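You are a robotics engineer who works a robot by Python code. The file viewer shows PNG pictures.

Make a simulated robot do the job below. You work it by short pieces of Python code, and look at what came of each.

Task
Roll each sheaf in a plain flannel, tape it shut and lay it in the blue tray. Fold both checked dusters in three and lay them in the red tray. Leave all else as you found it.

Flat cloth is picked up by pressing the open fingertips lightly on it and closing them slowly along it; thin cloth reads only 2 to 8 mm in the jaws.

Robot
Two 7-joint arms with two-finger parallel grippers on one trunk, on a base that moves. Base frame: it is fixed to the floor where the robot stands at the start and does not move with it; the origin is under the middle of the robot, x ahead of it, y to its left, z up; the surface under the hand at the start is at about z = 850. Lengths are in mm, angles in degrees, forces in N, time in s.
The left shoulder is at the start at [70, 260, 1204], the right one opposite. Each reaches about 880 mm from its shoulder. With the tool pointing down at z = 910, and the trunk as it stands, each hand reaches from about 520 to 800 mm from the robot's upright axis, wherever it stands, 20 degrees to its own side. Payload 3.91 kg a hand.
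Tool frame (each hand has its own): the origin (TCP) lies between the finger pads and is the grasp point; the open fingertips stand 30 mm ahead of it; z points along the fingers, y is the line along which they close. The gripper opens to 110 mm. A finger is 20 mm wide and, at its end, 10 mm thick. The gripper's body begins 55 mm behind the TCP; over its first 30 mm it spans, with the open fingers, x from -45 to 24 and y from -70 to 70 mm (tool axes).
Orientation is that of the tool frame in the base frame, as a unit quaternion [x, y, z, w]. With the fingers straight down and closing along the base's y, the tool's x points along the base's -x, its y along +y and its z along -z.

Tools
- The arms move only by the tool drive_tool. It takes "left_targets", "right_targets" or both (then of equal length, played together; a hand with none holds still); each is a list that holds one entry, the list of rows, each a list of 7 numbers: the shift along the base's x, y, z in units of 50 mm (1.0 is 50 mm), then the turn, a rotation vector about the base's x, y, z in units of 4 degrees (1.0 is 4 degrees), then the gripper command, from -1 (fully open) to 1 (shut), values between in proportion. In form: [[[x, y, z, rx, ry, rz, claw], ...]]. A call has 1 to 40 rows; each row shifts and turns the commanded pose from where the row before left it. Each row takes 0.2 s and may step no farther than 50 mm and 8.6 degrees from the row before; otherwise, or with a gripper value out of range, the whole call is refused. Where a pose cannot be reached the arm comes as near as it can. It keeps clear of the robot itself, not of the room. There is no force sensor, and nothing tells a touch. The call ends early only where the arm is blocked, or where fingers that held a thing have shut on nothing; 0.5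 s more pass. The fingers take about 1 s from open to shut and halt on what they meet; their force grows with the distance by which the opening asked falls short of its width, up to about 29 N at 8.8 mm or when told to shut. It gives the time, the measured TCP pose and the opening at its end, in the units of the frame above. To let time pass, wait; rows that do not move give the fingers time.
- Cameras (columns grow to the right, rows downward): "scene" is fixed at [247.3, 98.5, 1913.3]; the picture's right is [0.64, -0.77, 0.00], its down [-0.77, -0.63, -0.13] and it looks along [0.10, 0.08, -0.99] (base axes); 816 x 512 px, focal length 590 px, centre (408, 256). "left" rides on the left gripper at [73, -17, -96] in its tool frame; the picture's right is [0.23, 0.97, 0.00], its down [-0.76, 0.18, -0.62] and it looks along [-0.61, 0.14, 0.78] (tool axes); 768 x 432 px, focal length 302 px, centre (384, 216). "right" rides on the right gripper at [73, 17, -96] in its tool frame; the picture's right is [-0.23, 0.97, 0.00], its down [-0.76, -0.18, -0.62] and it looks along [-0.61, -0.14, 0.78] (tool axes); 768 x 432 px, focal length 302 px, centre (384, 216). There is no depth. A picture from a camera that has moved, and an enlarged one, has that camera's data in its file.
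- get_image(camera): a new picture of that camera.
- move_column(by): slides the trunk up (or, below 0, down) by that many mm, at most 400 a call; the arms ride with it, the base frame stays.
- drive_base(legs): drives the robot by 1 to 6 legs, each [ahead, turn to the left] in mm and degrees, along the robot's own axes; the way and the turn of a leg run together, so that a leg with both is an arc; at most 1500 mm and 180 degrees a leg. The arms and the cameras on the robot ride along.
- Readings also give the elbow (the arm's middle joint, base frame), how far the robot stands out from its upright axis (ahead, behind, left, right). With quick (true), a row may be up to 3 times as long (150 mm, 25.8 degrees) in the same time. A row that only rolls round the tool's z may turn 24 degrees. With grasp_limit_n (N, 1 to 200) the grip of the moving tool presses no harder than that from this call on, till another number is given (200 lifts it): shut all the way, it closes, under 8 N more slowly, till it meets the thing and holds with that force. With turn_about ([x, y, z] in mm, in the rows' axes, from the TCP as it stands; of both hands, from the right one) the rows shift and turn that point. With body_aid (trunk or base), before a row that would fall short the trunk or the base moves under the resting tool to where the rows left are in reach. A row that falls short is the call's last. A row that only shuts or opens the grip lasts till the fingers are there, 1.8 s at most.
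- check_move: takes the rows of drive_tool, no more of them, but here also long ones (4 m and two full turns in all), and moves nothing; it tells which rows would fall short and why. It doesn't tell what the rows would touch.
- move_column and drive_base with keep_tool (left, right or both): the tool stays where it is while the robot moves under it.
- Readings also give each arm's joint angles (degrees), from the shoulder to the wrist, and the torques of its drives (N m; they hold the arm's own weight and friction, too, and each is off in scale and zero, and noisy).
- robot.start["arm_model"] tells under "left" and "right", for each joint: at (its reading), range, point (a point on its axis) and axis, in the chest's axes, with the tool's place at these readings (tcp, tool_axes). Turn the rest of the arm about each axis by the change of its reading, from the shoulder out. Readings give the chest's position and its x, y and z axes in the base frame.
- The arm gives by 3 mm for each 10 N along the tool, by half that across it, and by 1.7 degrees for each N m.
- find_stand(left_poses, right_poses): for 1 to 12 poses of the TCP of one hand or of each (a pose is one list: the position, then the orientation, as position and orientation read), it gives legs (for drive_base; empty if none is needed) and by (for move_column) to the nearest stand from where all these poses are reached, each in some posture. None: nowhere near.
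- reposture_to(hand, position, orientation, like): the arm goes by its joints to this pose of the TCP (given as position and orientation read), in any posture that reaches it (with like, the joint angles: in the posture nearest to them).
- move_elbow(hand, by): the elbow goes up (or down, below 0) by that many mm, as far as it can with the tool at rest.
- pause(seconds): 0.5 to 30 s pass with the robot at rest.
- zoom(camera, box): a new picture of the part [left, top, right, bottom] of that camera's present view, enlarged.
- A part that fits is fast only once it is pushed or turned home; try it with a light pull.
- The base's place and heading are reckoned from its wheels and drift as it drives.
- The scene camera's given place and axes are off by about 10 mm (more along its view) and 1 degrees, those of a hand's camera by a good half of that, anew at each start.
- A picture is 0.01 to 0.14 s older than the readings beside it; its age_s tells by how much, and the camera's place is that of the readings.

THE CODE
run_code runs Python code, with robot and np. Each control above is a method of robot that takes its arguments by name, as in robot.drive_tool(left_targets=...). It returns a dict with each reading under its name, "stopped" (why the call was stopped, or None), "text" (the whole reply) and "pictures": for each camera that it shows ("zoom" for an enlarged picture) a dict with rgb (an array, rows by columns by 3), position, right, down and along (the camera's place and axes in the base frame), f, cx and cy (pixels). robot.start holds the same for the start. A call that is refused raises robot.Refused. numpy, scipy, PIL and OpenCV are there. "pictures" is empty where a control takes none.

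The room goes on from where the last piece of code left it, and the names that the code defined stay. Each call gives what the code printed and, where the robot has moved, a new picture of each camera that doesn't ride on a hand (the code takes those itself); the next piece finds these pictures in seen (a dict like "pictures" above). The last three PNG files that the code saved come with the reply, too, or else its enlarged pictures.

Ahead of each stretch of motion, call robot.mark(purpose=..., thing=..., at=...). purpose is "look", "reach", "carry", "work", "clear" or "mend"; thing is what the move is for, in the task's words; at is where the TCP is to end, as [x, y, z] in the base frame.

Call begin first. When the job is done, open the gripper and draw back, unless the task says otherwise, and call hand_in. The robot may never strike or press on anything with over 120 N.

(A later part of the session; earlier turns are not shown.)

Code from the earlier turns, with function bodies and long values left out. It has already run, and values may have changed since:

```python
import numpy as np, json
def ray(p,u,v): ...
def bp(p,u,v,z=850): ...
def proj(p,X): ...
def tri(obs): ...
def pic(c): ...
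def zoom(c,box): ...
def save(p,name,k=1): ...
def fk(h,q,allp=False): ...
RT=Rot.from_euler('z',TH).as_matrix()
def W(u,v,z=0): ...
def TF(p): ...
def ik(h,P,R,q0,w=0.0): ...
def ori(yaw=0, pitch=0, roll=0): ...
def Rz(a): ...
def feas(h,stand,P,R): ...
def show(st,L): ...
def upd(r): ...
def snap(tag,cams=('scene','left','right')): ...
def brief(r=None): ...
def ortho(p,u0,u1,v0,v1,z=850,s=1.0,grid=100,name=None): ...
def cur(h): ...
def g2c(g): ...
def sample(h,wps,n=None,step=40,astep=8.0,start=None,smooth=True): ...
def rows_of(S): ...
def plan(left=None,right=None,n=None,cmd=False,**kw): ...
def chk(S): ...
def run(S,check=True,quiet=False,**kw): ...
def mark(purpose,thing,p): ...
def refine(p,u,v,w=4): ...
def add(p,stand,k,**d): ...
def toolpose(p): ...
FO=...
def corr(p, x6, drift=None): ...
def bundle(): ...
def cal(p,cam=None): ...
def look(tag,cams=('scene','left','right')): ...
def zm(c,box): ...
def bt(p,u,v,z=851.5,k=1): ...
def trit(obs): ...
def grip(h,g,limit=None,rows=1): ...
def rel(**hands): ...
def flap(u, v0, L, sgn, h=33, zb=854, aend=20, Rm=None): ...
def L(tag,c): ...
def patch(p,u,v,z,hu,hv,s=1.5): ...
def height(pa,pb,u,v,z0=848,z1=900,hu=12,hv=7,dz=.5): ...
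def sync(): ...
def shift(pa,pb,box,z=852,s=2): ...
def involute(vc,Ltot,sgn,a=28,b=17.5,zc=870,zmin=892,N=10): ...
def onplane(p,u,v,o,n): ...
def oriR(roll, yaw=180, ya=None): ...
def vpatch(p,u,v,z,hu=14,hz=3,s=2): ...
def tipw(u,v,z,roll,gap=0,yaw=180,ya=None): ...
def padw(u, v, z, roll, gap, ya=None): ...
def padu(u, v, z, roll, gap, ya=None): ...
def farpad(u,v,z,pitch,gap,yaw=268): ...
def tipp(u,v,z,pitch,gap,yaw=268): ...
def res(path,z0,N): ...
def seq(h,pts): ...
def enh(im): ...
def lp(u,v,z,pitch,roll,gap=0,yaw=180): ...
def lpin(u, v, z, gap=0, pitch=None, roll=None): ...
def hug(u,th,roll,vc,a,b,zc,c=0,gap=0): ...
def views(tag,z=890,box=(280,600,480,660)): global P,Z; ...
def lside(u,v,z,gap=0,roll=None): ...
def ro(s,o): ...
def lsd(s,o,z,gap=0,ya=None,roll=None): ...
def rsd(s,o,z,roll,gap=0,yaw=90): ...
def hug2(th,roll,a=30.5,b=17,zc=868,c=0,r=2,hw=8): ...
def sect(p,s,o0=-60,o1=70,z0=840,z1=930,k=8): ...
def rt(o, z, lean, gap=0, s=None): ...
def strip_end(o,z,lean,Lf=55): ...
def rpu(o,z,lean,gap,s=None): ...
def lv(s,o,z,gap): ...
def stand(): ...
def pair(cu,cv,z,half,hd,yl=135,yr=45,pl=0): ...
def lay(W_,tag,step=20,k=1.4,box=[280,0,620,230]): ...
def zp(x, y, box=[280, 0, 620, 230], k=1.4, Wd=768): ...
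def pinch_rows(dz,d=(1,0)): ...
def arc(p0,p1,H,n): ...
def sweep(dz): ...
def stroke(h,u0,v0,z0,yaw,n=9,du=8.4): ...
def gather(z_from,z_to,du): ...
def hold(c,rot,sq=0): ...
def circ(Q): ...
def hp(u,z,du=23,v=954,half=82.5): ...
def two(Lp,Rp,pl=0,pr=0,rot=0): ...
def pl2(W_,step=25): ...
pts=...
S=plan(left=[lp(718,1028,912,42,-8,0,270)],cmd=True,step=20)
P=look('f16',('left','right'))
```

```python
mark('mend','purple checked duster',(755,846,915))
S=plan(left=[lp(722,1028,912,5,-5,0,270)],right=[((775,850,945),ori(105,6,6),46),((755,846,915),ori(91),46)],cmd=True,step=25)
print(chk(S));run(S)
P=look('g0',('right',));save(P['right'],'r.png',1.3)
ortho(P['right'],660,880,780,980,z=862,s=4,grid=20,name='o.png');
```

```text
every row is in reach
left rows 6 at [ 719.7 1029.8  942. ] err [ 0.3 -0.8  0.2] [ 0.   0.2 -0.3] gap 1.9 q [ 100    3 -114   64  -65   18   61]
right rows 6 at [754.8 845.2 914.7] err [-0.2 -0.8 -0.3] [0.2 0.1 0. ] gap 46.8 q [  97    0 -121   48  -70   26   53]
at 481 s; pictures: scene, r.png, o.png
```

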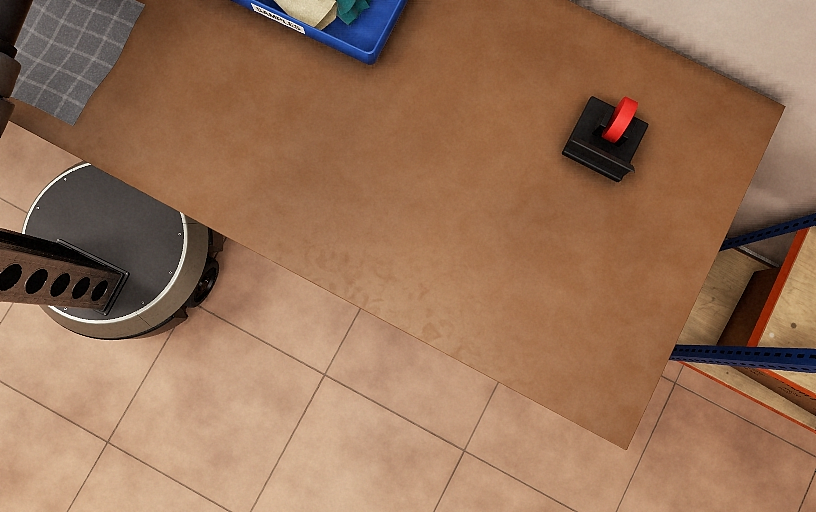

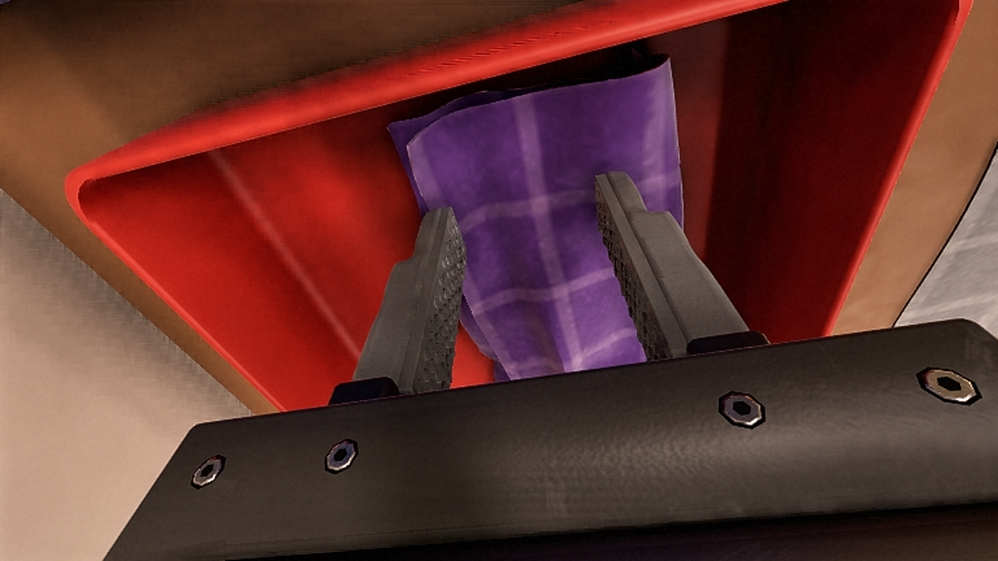

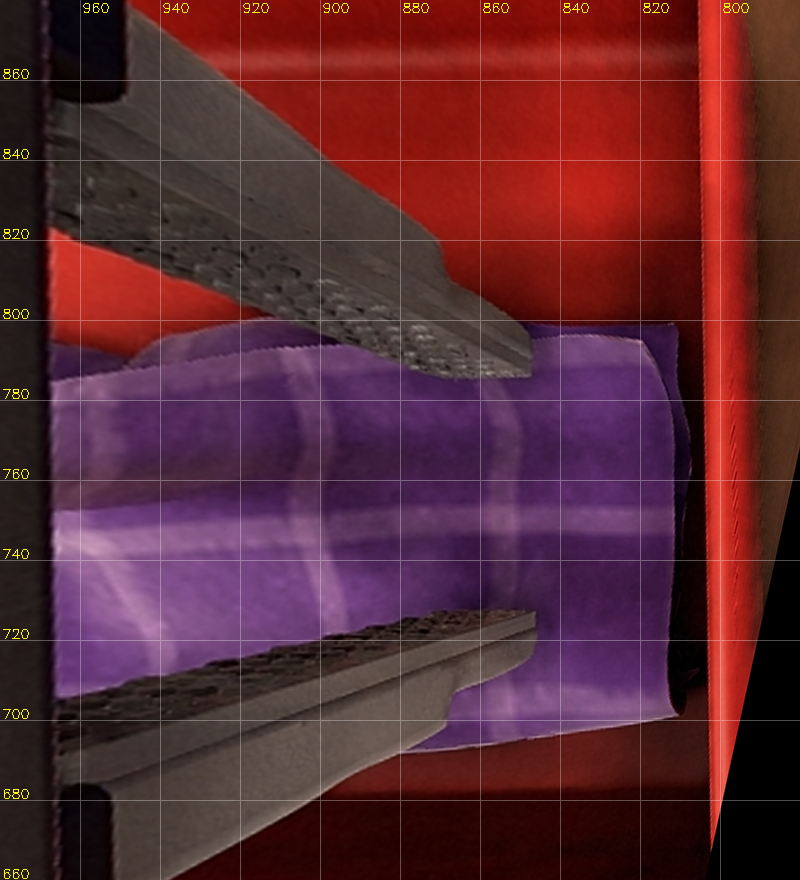

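```python
mark('mend','purple checked duster',(751,837,885))
R=ori(91);p0=np.array([750.5,836,883.0])
pts=[(p0+[1,3,14],R,42),(p0+[0,0,4],R,41),(p0,R,41)]
for i,g in enumerate([36,31,26,20,13,6,0]): pts.append((p0+[0,0,0]+np.array([0,1.0*(i+1),0])*.0+np.array([(-1)**i*.6,0,0]),R,g))
pts.append((p0+[0,0,2],R,0))
# close in steps with a small steady shift so that each row takes its 0.2 s
pts=pts[:3]+[(p0+[-1.0*(i+1),0,0],R,g) for i,g in enumerate([36,31,26,20,13,6,0])]+[(p0+[-7,0,2],R,0)]
run({'right':seq('right',pts)})
P=look('g1',('right',));save(zm('right',[200,10,600,235]),'r.png',1.3)
```

```text
right rows 11 at [744.  836.  887.4] err [ 0.5 -0.   2.4] [ 0.2 -0.1 -0.2] gap 8.4 q [  94    3 -119   53  -69   21   55]
at 483 s; pictures: scene, r.png
```

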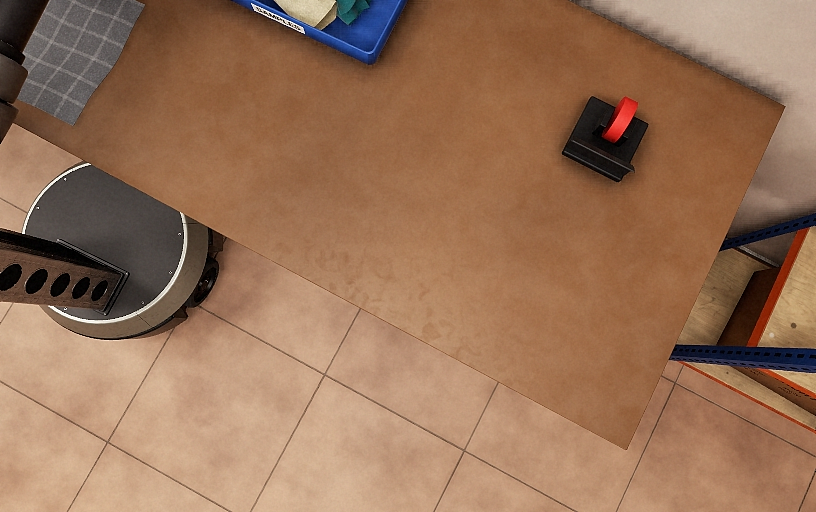

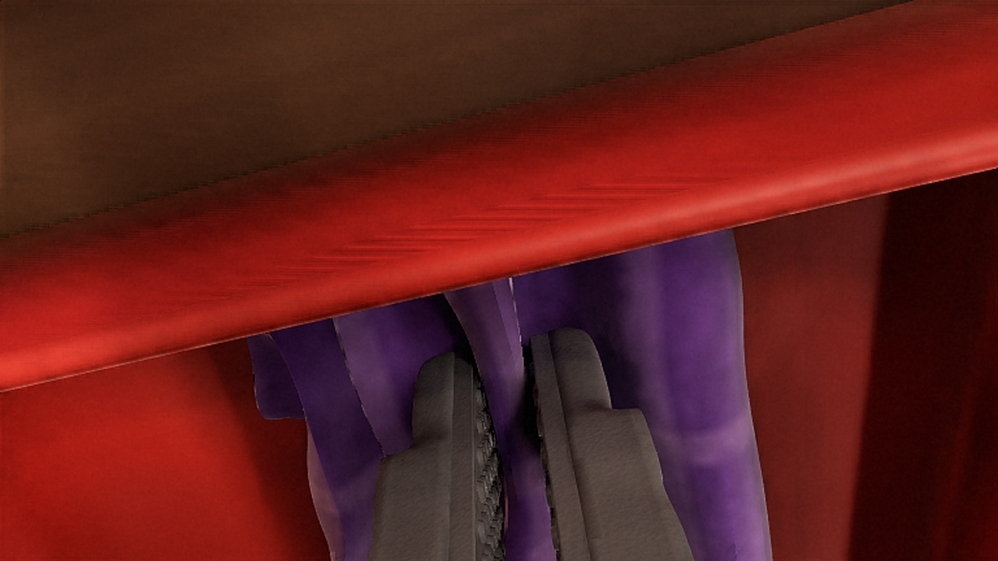

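```python
mark('mend','purple checked duster',(715,935,1010))
def flat2(u,z,vl=1028,vr=838,p=0): return ((np.array([u,vl,z]),ori(270,p),0),(np.array([u,vr,z]),ori(90,p),0))
W_=[((np.array([718,1030,948.]),ori(270,2,-2),0),(np.array([728,838,935.]),ori(90.5),0)),flat2(712,1005,1032,842)]
run(pl2(W_,20))
P=look('g2',('left','right'));save(zm('right',[200,10,600,235]),'r.png',1.3);save(zm('left',[200,10,600,235]),'l.png',1.3)
```

```text
left rows 7 at [ 712.7 1031.8 1004.6] err [ 0.7 -0.2 -0.4] [-0.3  0.2  0.1] gap 1.9 q [ 108   -3 -121   58  -72   32   59]
right rows 7 at [ 712.4  842.6 1005.3] err [0.4 0.6 0.3] [0.  0.  0.3] gap 3.4 q [ 110    7 -119   70  -71   27   66]
at 485 s; pictures: scene, r.png, l.png
```

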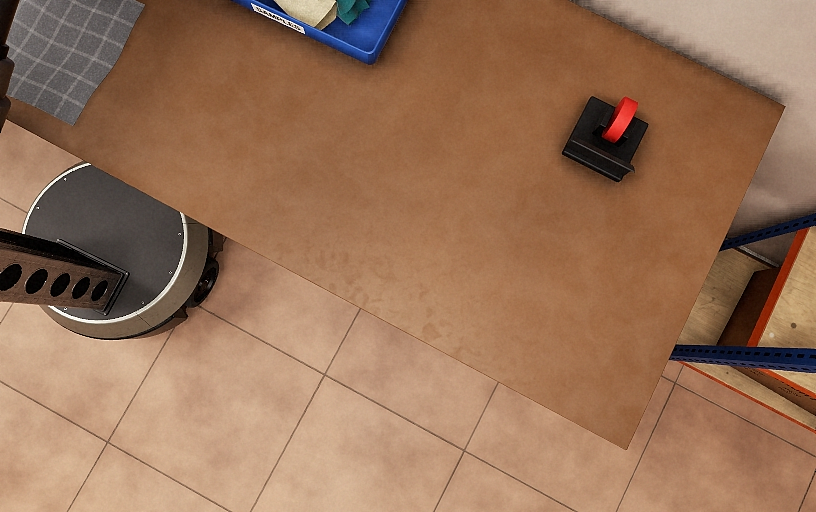

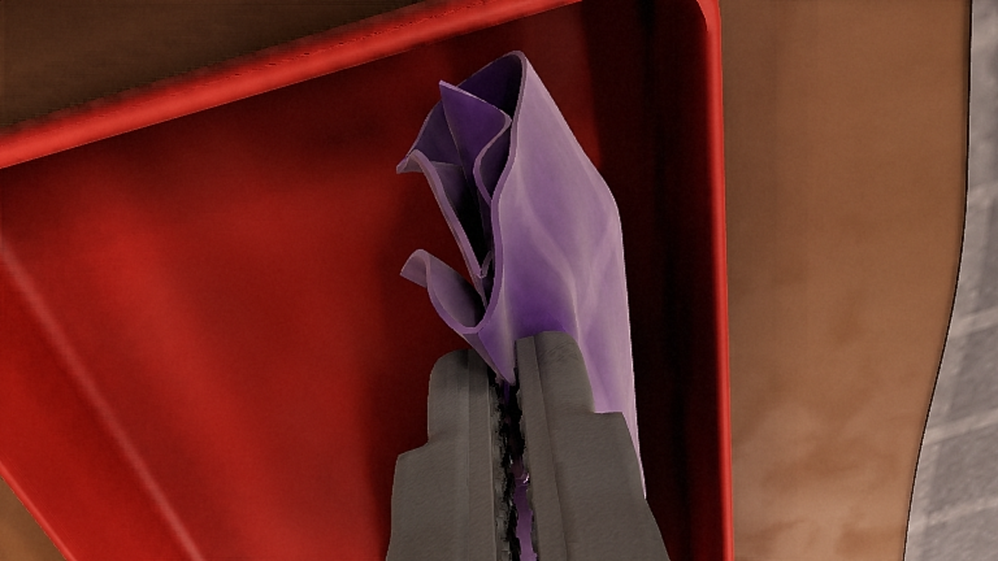

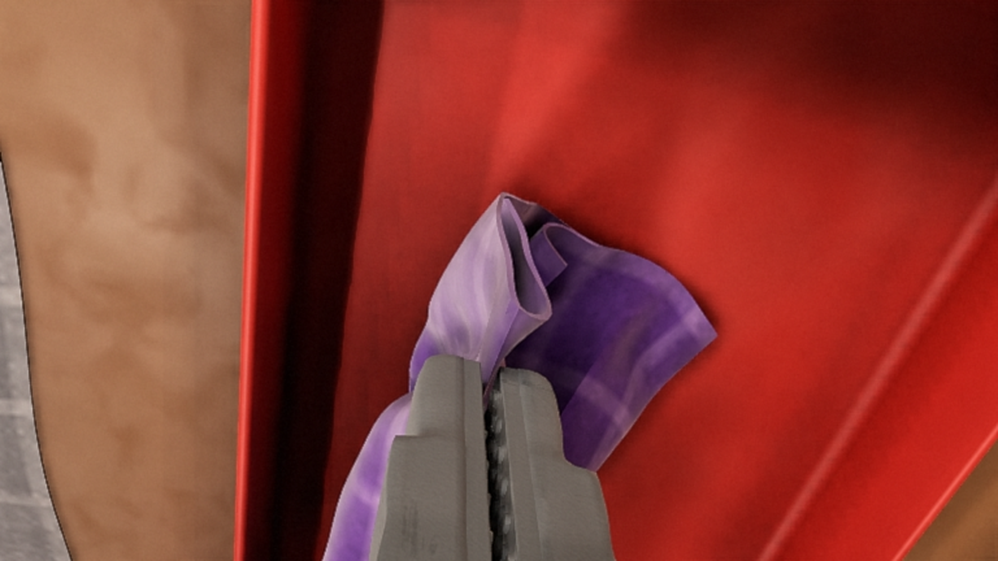

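```python
mark('mend','purple checked duster',(738,838,900))
S=plan(left=[((715,1024,950),ori(270),0)],right=[((722,838,935),ori(90),0),((738,838,889),ori(90),0)],cmd=True,step=25)
run(S,quiet=True)
rel(right=[(0,0,-1,14),(0,0,1,14),(0,0,5,14),(0,0,6,13)])
P=look('g3',('right',));save(zm('right',[250,60,550,229]),'r.png',1.3)
```

```text
right [738.4 837.8 899.8] gap 13.4 tq [25.88, 1.66, 5.28, -2.98, 0.04, -0.05, -0.08]
at 489 s; pictures: scene, r.png
```

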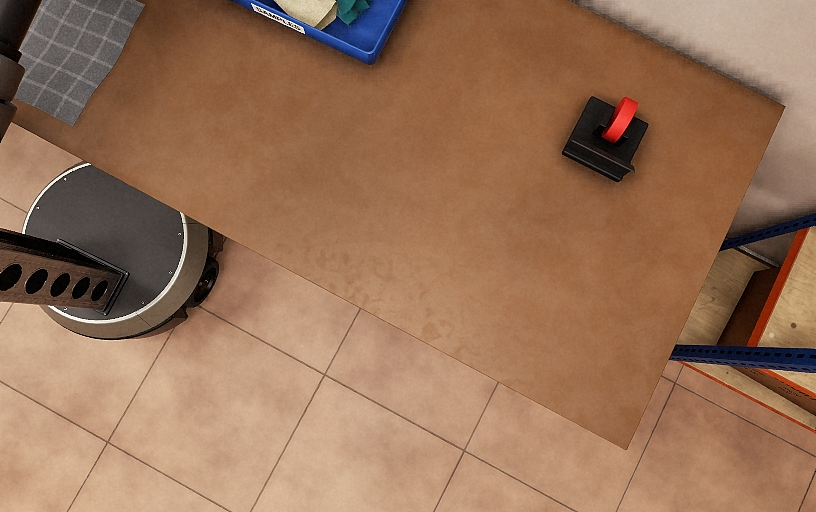

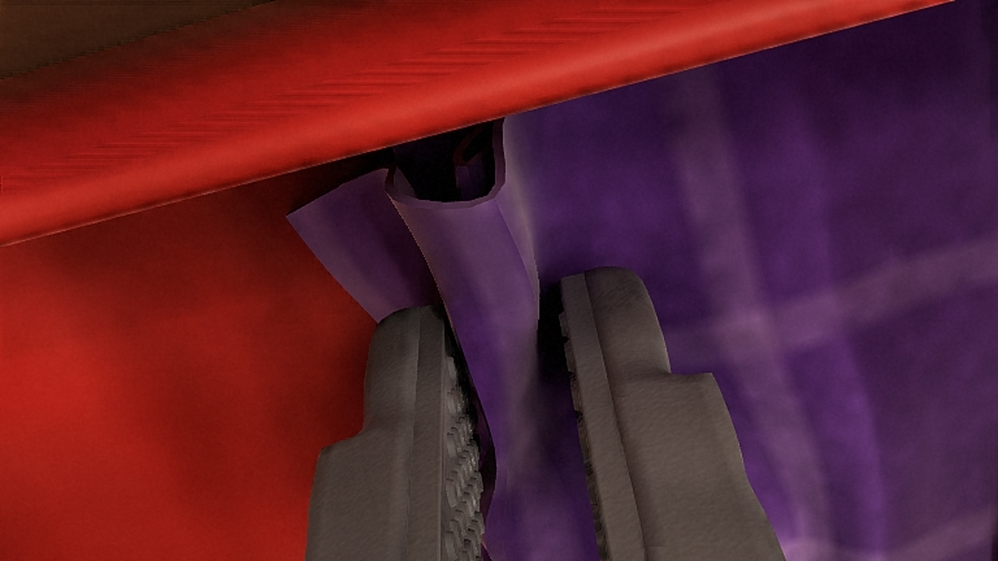

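```python
rel(right=[(1,0,-1,5),(1,0,0,0),(0,0,1,0)])
mark('mend','purple checked duster',(700,935,1060))
W_=[((np.array([716,1026,965.]),ori(270),0),(np.array([730,838,945.]),ori(90),0)),flat2(705,1060,1030,842)]
run(pl2(W_,22))
P=look('g4',('left','right'));save(zm('right',[200,10,600,235]),'r.png',1.3);save(zm('left',[200,10,600,235]),'l.png',1.3)
```

```text
right [739.5 838.1 899.6] gap 4.1 tq [25.98, 1.11, 5.13, -3.27, -0.02, -0.01, -0.08]
left rows 8 at [ 704.7 1030.1 1060.2] err [-0.3  0.1  0.2] [-0.3  0.   0.1] gap 1.9 q [ 115   -4 -123   60  -72   38   60]
right rows 8 at [ 705.7  841.7 1059.9] err [ 0.7 -0.3 -0.1] [ 0.   0.3 -0.1] gap 3.8 q [ 116    6 -121   71  -72   34   67]
at 493 s; pictures: scene, r.png, l.png
```

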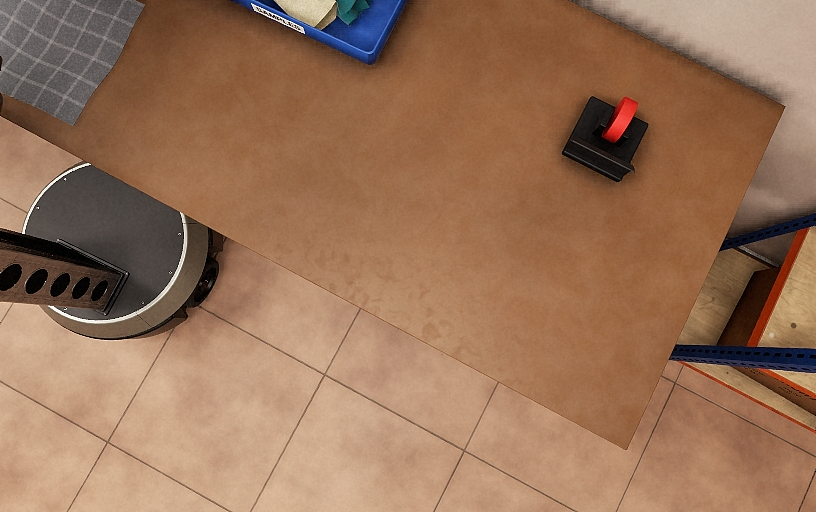

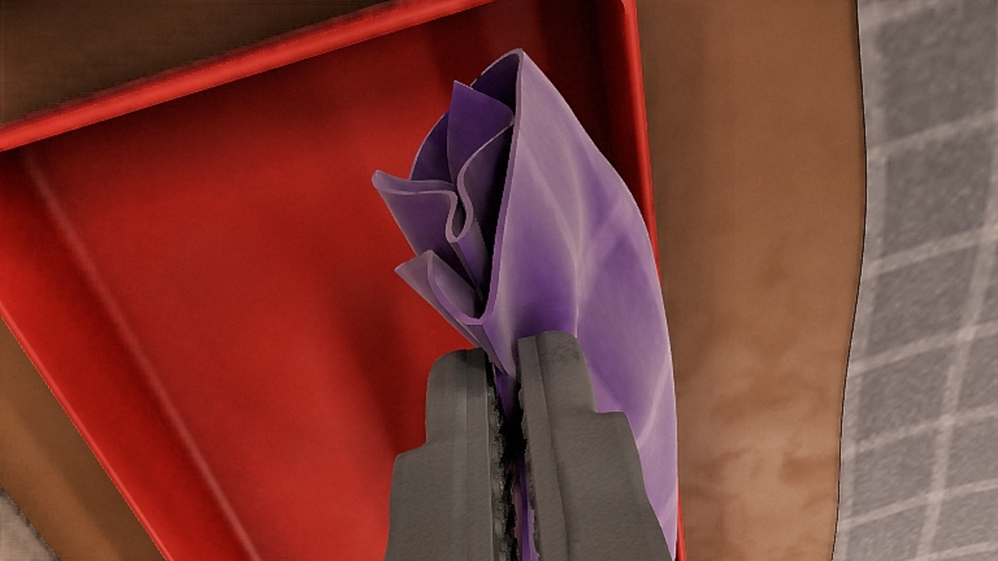

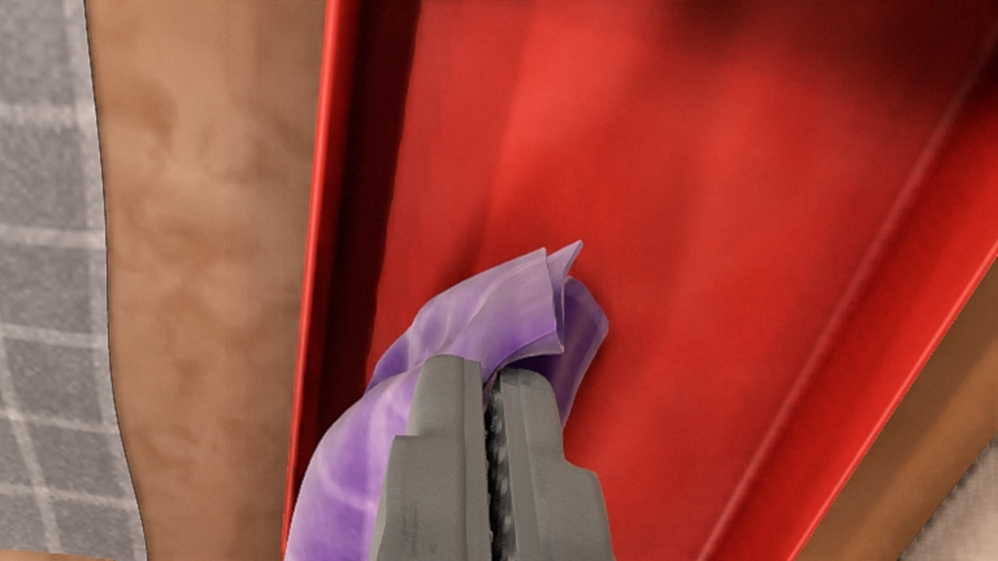

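```python
mark('mend','purple checked duster',(760,838,915))
W_=[((np.array([705,1028,1000.]),ori(270),0),(np.array([712,840,975.]),ori(90),0)),((np.array([712,1024,955.]),ori(270),0),(np.array([738,840,893.]),ori(90),0))]
run(pl2(W_,25),quiet=True)
rel(right=[(1,0,-1,16),(0,0,8,18),(4,0,18,24),(14,2,4,28)])
P=look('g5',('right',));save(zm('right',[200,10,600,235]),'r.png',1.3)
ortho(P['right'],680,820,790,930,z=860,s=6,grid=20,name='o.png');
```

```text
right [757.  842.  921.8] gap 28.6 tq [26.56, 2.15, 4.52, -3.86, 0.07, -0.08, -0.02]
at 496 s; pictures: scene, r.png, o.png
```

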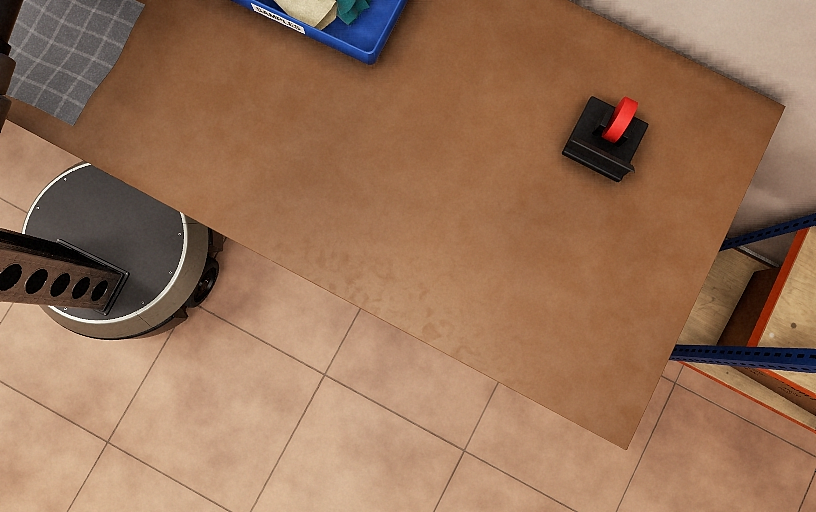

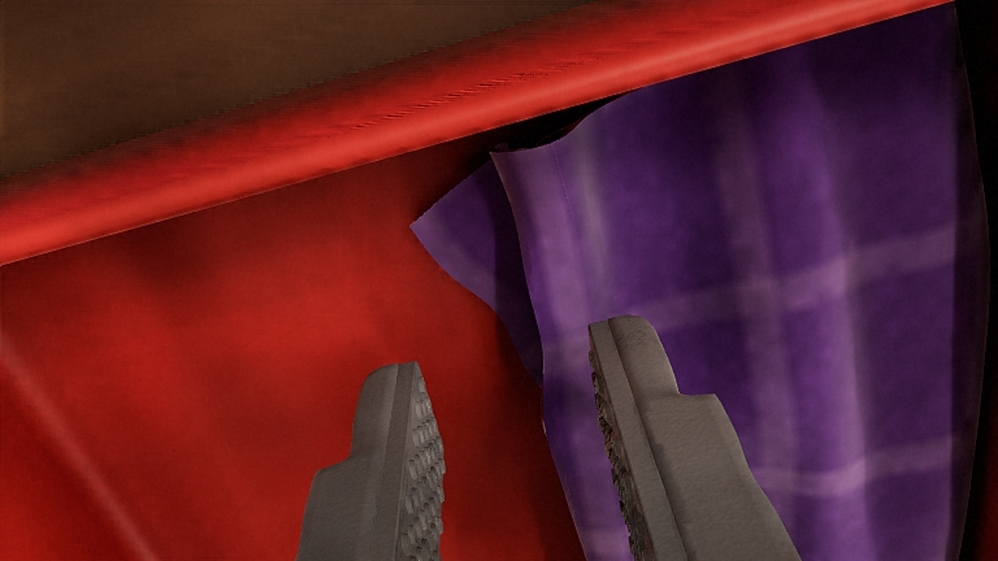

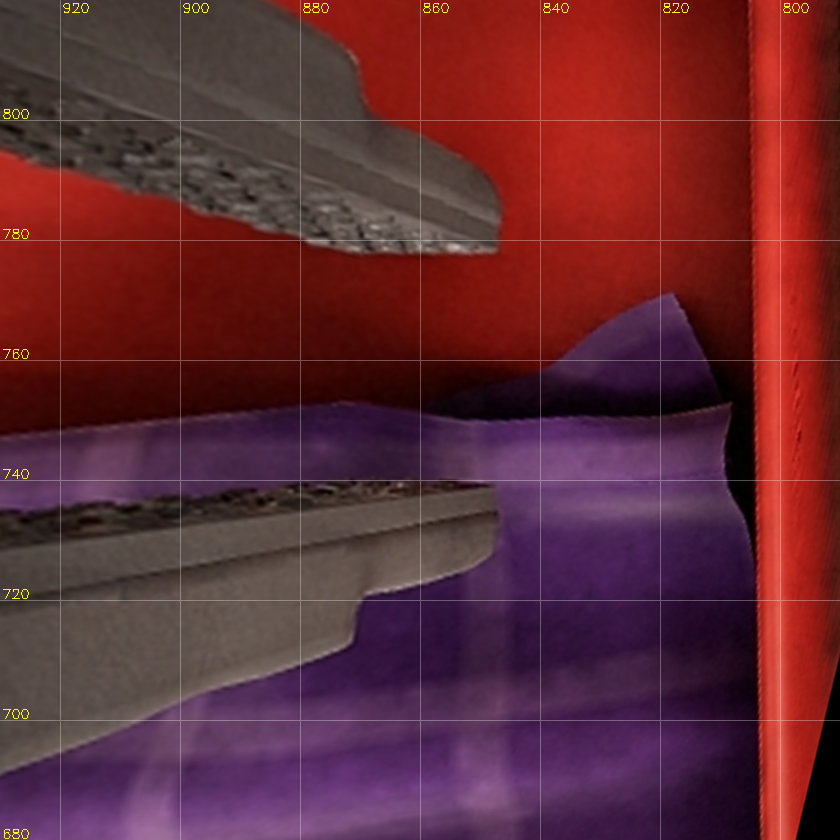

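```python
mark('mend','purple checked duster',(755,824,885))
R=ori(88,-2);p0=np.array([765.5,823,884.0])
pts=[(p0+[0,6,24],R,26),(p0+[0,0,8],R,24),(p0+[0,0,2],R,24),(p0,R,24)]+[(p0+[-(24-g)*.45,0,0],R,g) for g in [20,16,12,7,0]]+[(p0+[-11.5,0,1.5],R,0)]
S={'right':seq('right',pts)};print(chk(S));run(S)
P=look('g6',('right',));save(zm('right',[250,60,550,229]),'r.png',1.3)
```

```text
every row is in reach
right rows 10 at [755.7 823.2 887.4] err [1.7 0.2 1.9] [ 0.1 -0.   0.2] gap 1.7 q [  95    0 -127   47  -66   30   56]
at 499 s; pictures: scene, r.png
```

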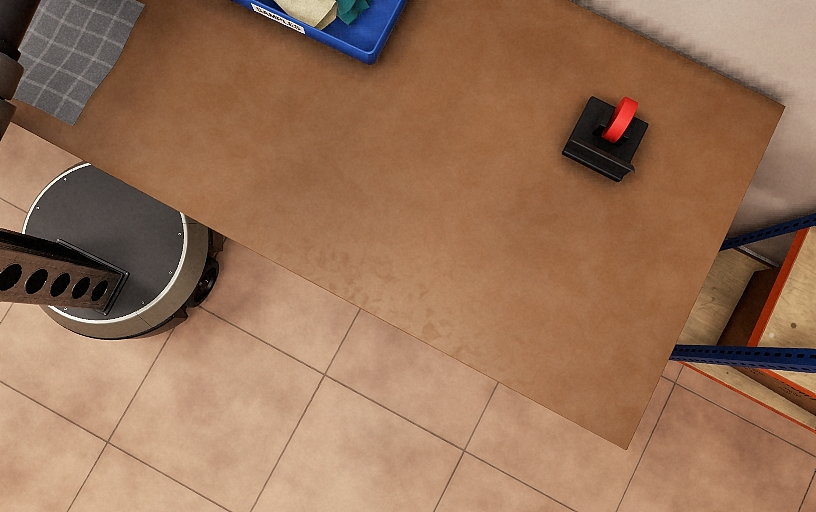

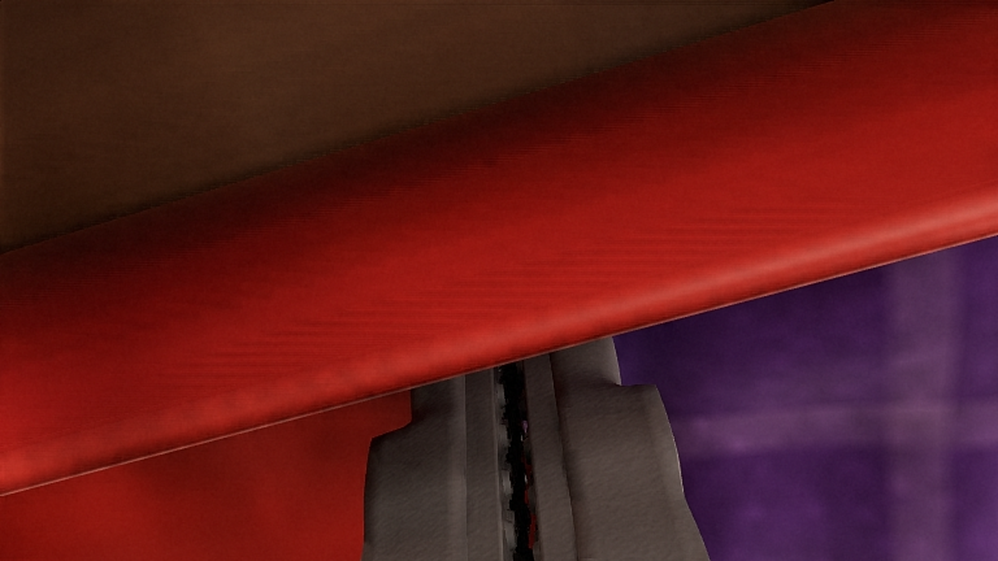

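```python
mark('mend','purple checked duster',(690,930,1120))
def pr(l,r,yl=270,yr=90,p=0): return ((np.array(l,float),ori(yl,p),0),(np.array(r,float),ori(yr,p),0))
W_=[pr((712,1022,960),(745,826,945),yr=89),pr((705,1028,1020),(715,826,1045)),pr((690,1032,1105),(690,828,1138))]
S=pl2(W_,24);print(chk(S));run(S)
P=look('g7',('left','right'));save(zm('right',[150,0,650,281]),'r.png',1.3);save(zm('left',[150,0,650,281]),'l.png',1.3)
```

```text
every row is in reach
left rows 11 at [ 689.9 1032.2 1104.5] err [-0.1  0.2 -0.5] [-0.  -0.2  0.1] gap 1.9 q [ 121   -3 -123   65  -72   42   62]
right rows 11 at [ 690.8  827.6 1137.2] err [ 0.8 -0.4 -0.8] [ 0.   0.2 -0.1] gap 1.7 q [ 127    6 -125   74  -72   43   66]
at 503 s; pictures: scene, r.png, l.png
```

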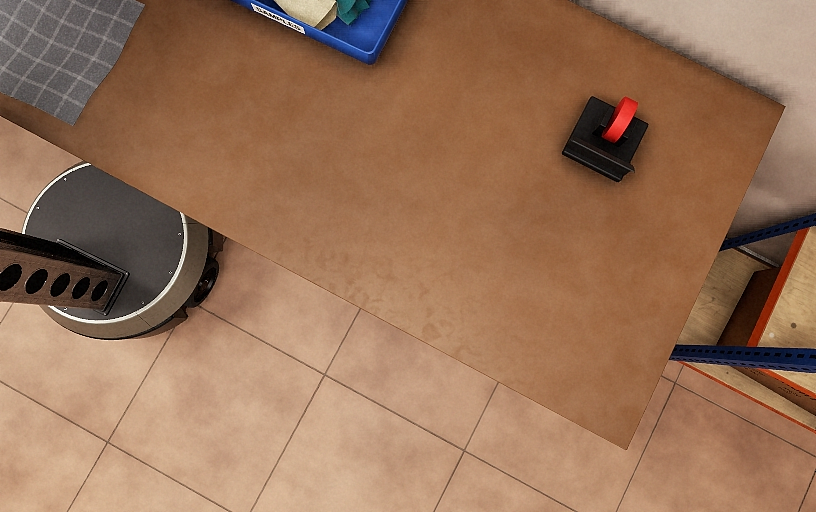

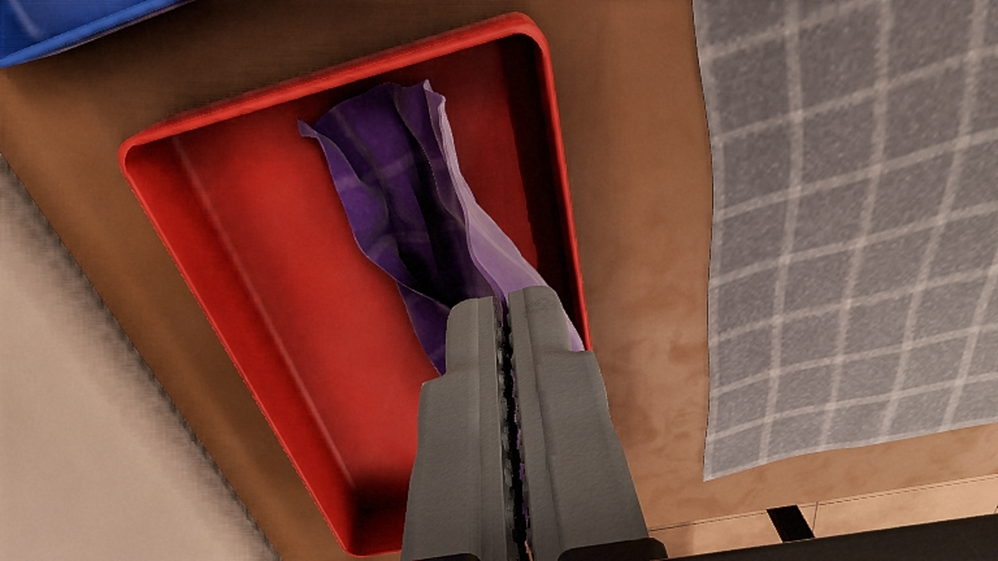

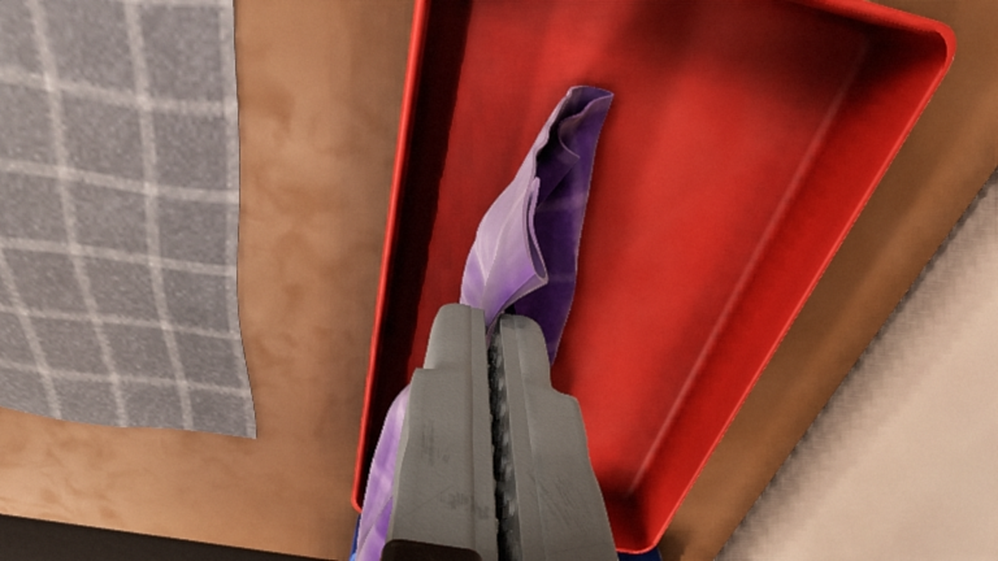

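```python
mark('mend','purple checked duster',(665,935,1280))
W_=[pr((690,1034,1190),(690,828,1224),p=4),pr((680,1036,1262),(680,829,1296),p=10)]
S=pl2(W_,30);print(chk(S));run(S)
P=look('g8',('left','right'));save(zm('right',[150,0,650,281]),'r.png',1.3);save(zm('left',[150,0,650,281]),'l.png',1.3)
```

```text
every row is in reach
left rows 6 at [ 679.8 1036.  1261.6] err [-0.2 -0.  -0.4] [-0.1  0.1  0.1] gap 1.9 q [ 138   -4 -128   62  -74   53   58]
right rows 6 at [ 679.4  828.8 1296.2] err [-0.6 -0.2  0.2] [-0.1  0.1 -0.1] gap 1.7 q [ 144    0 -132   66  -75   56   58]
at 506 s; pictures: scene, r.png, l.png
```

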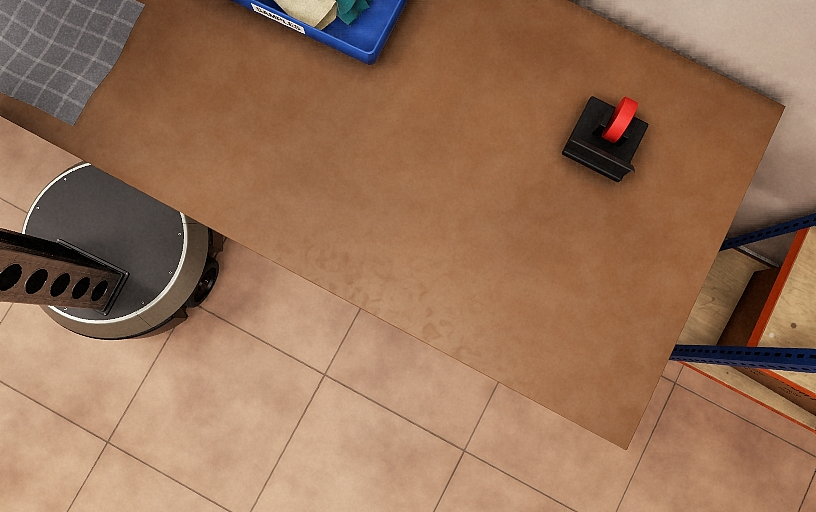

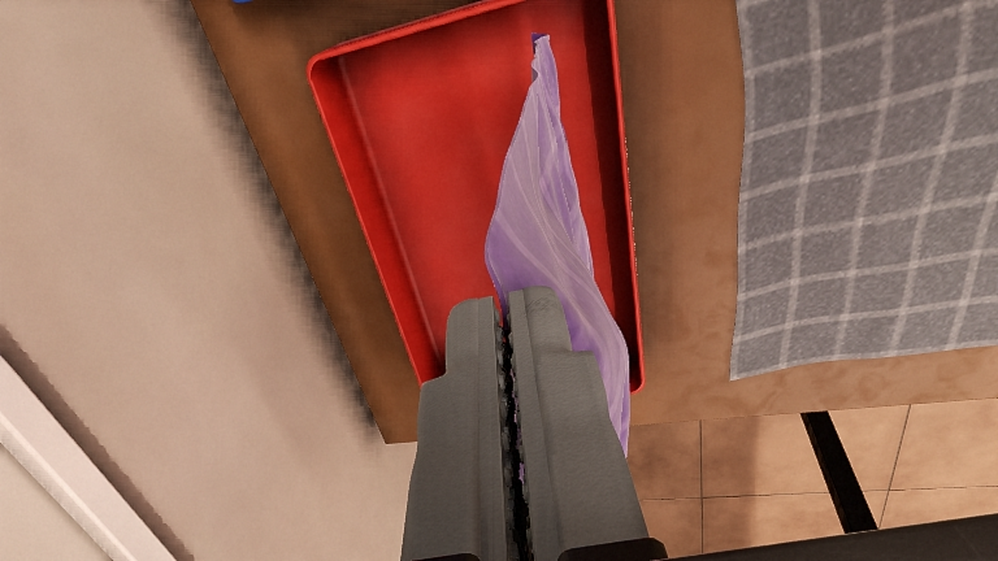

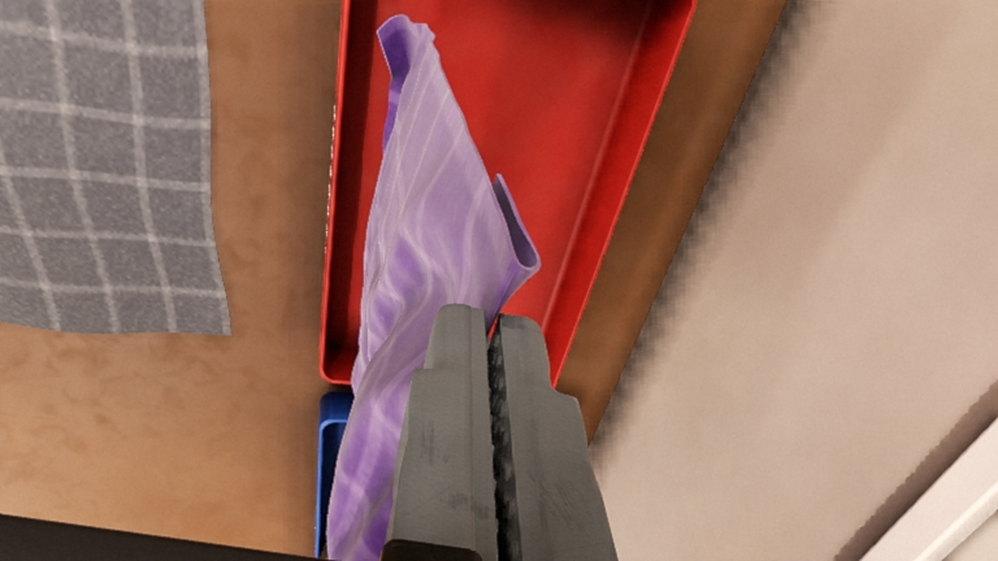

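```python
mark('mend','purple checked duster',(455,460,1280))
r=upd(robot.drive_base(legs=[[0,-55.5]]));print(r['stopped']);sync();brief();print(stand())
def setframe():
    global FO,FH,FR
    s=stand();FO=np.array([s[0],s[1],0]);FH=s[2];FR=Rz(FH)
def Q(d,y,z): return FO+FR@np.array([d,y,z],float)
def QI(p): return FR.T@(np.array(p,float)-FO)
def qt(d,y,z,yaw,pitch=0,roll=0,gap=0):
    "fingertip pose in the robot's working frame"
    R=FR@ori(yaw,pitch,roll);return (Q(d,y,z)-30*R[:,2],R,gap)
def qortho(p,d0,d1,y0,y1,z=853,s=3,grid=20,name=None):
    global RT
    keep=RT;pp=dict(p);pp['position']=list(np.array(p['position'])-keep@FO)
    RT=keep@FR
    try: im=ortho(pp,d0,d1,y0,y1,z=z,s=s,grid=grid,name=name)
    finally: RT=keep
    return im
def qb(p,x,y,z=853,k=1): return QI(bt(p,x,y,z=z,k=k)).round(1)
setframe()
for h in('left','right'):print(QI(cur(h)[0]).round(1))
P=look('h0')
qortho(P['scene'],300,850,-300,300,z=852,s=1.5,grid=50,name='o.png');save(P['right'],'r.png',1.2);save(P['left'],'l.png',1.2)
```

```text
stopped in leg 1: the robot was blocked (the scanner: something stands in the base's way); the commanded pose is now the measured one
t 512.3 stopped stopped in leg 1: the robot was blocked (the scanner: something stands in the base's way); the commanded pose is now the measured one base [-95.2, 928.2, -14.9] chest 1201.9
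  left uvz [ 654.1  726.  1262. ] gap 1.9 q [ 138   -4 -128   62  -74   53   58]
  right uvz [ 549.9  547.1 1296.1] gap 1.7 q [ 144    1 -132   66  -75   56   59]
(np.float64(91.76448484613945), np.float64(928.5459381855713), -26.4, 1201.9)
[ 593.7   68.6 1262. ]
[ 580.  -137.9 1296.1]
at 512 s; pictures: scene, o.png, r.png, l.png
```

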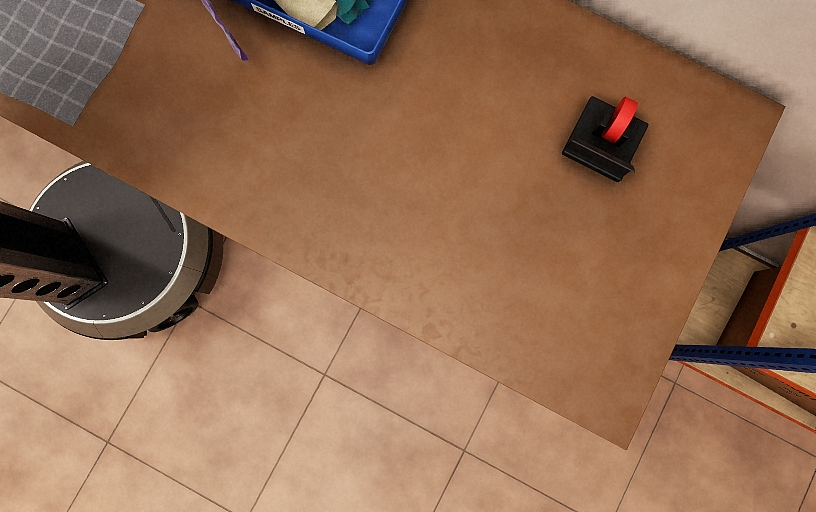

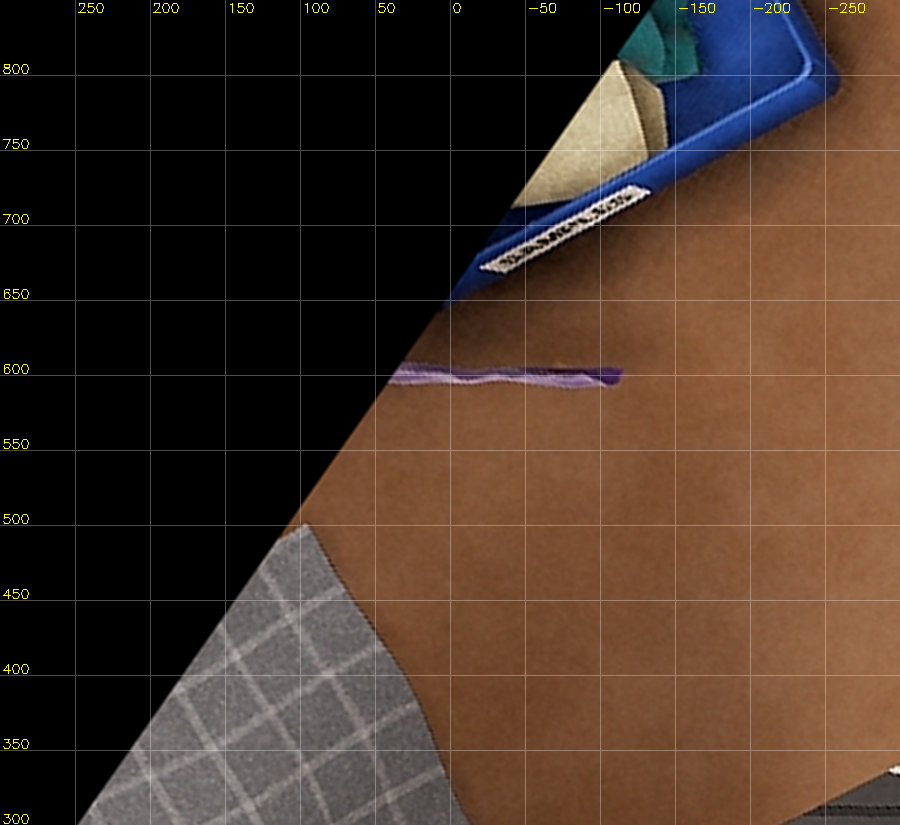

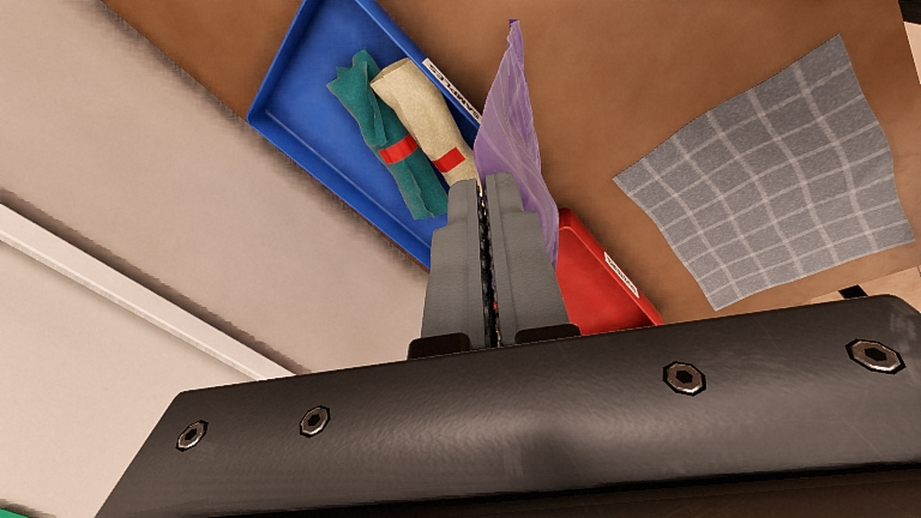

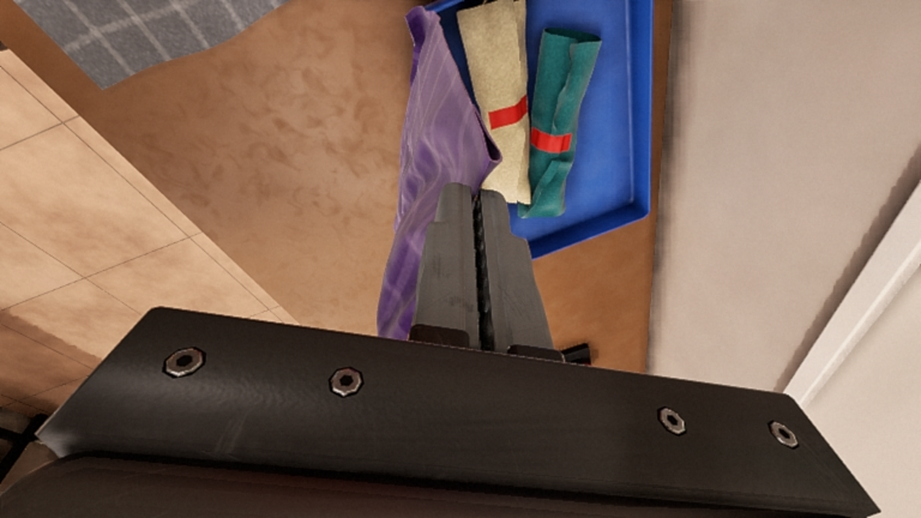

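```python
mark('mend','purple checked duster',(420,350,1280))
r=upd(robot.drive_base(legs=[[-55,0],[0,-29.6],[120,0]]));print(r['stopped']);sync();print(stand());setframe()
for h in('left','right'):print(QI(cur(h)[0]).round(1))
P=look('h1')
qortho(P['scene'],300,850,-300,300,z=852,s=1.5,grid=50,name='o.png');save(P['left'],'l.png',1.2)
```

```text
stopped in leg 2: the robot was blocked (the scanner: something stands in the base's way); the commanded pose is now the measured one
(np.float64(40.45702624592436), np.float64(951.2303974470838), -41.3, 1201.9)
[ 593.8   71.  1262. ]
[ 580.2 -135.4 1296.1]
at 518 s; pictures: scene, o.png, l.png
```

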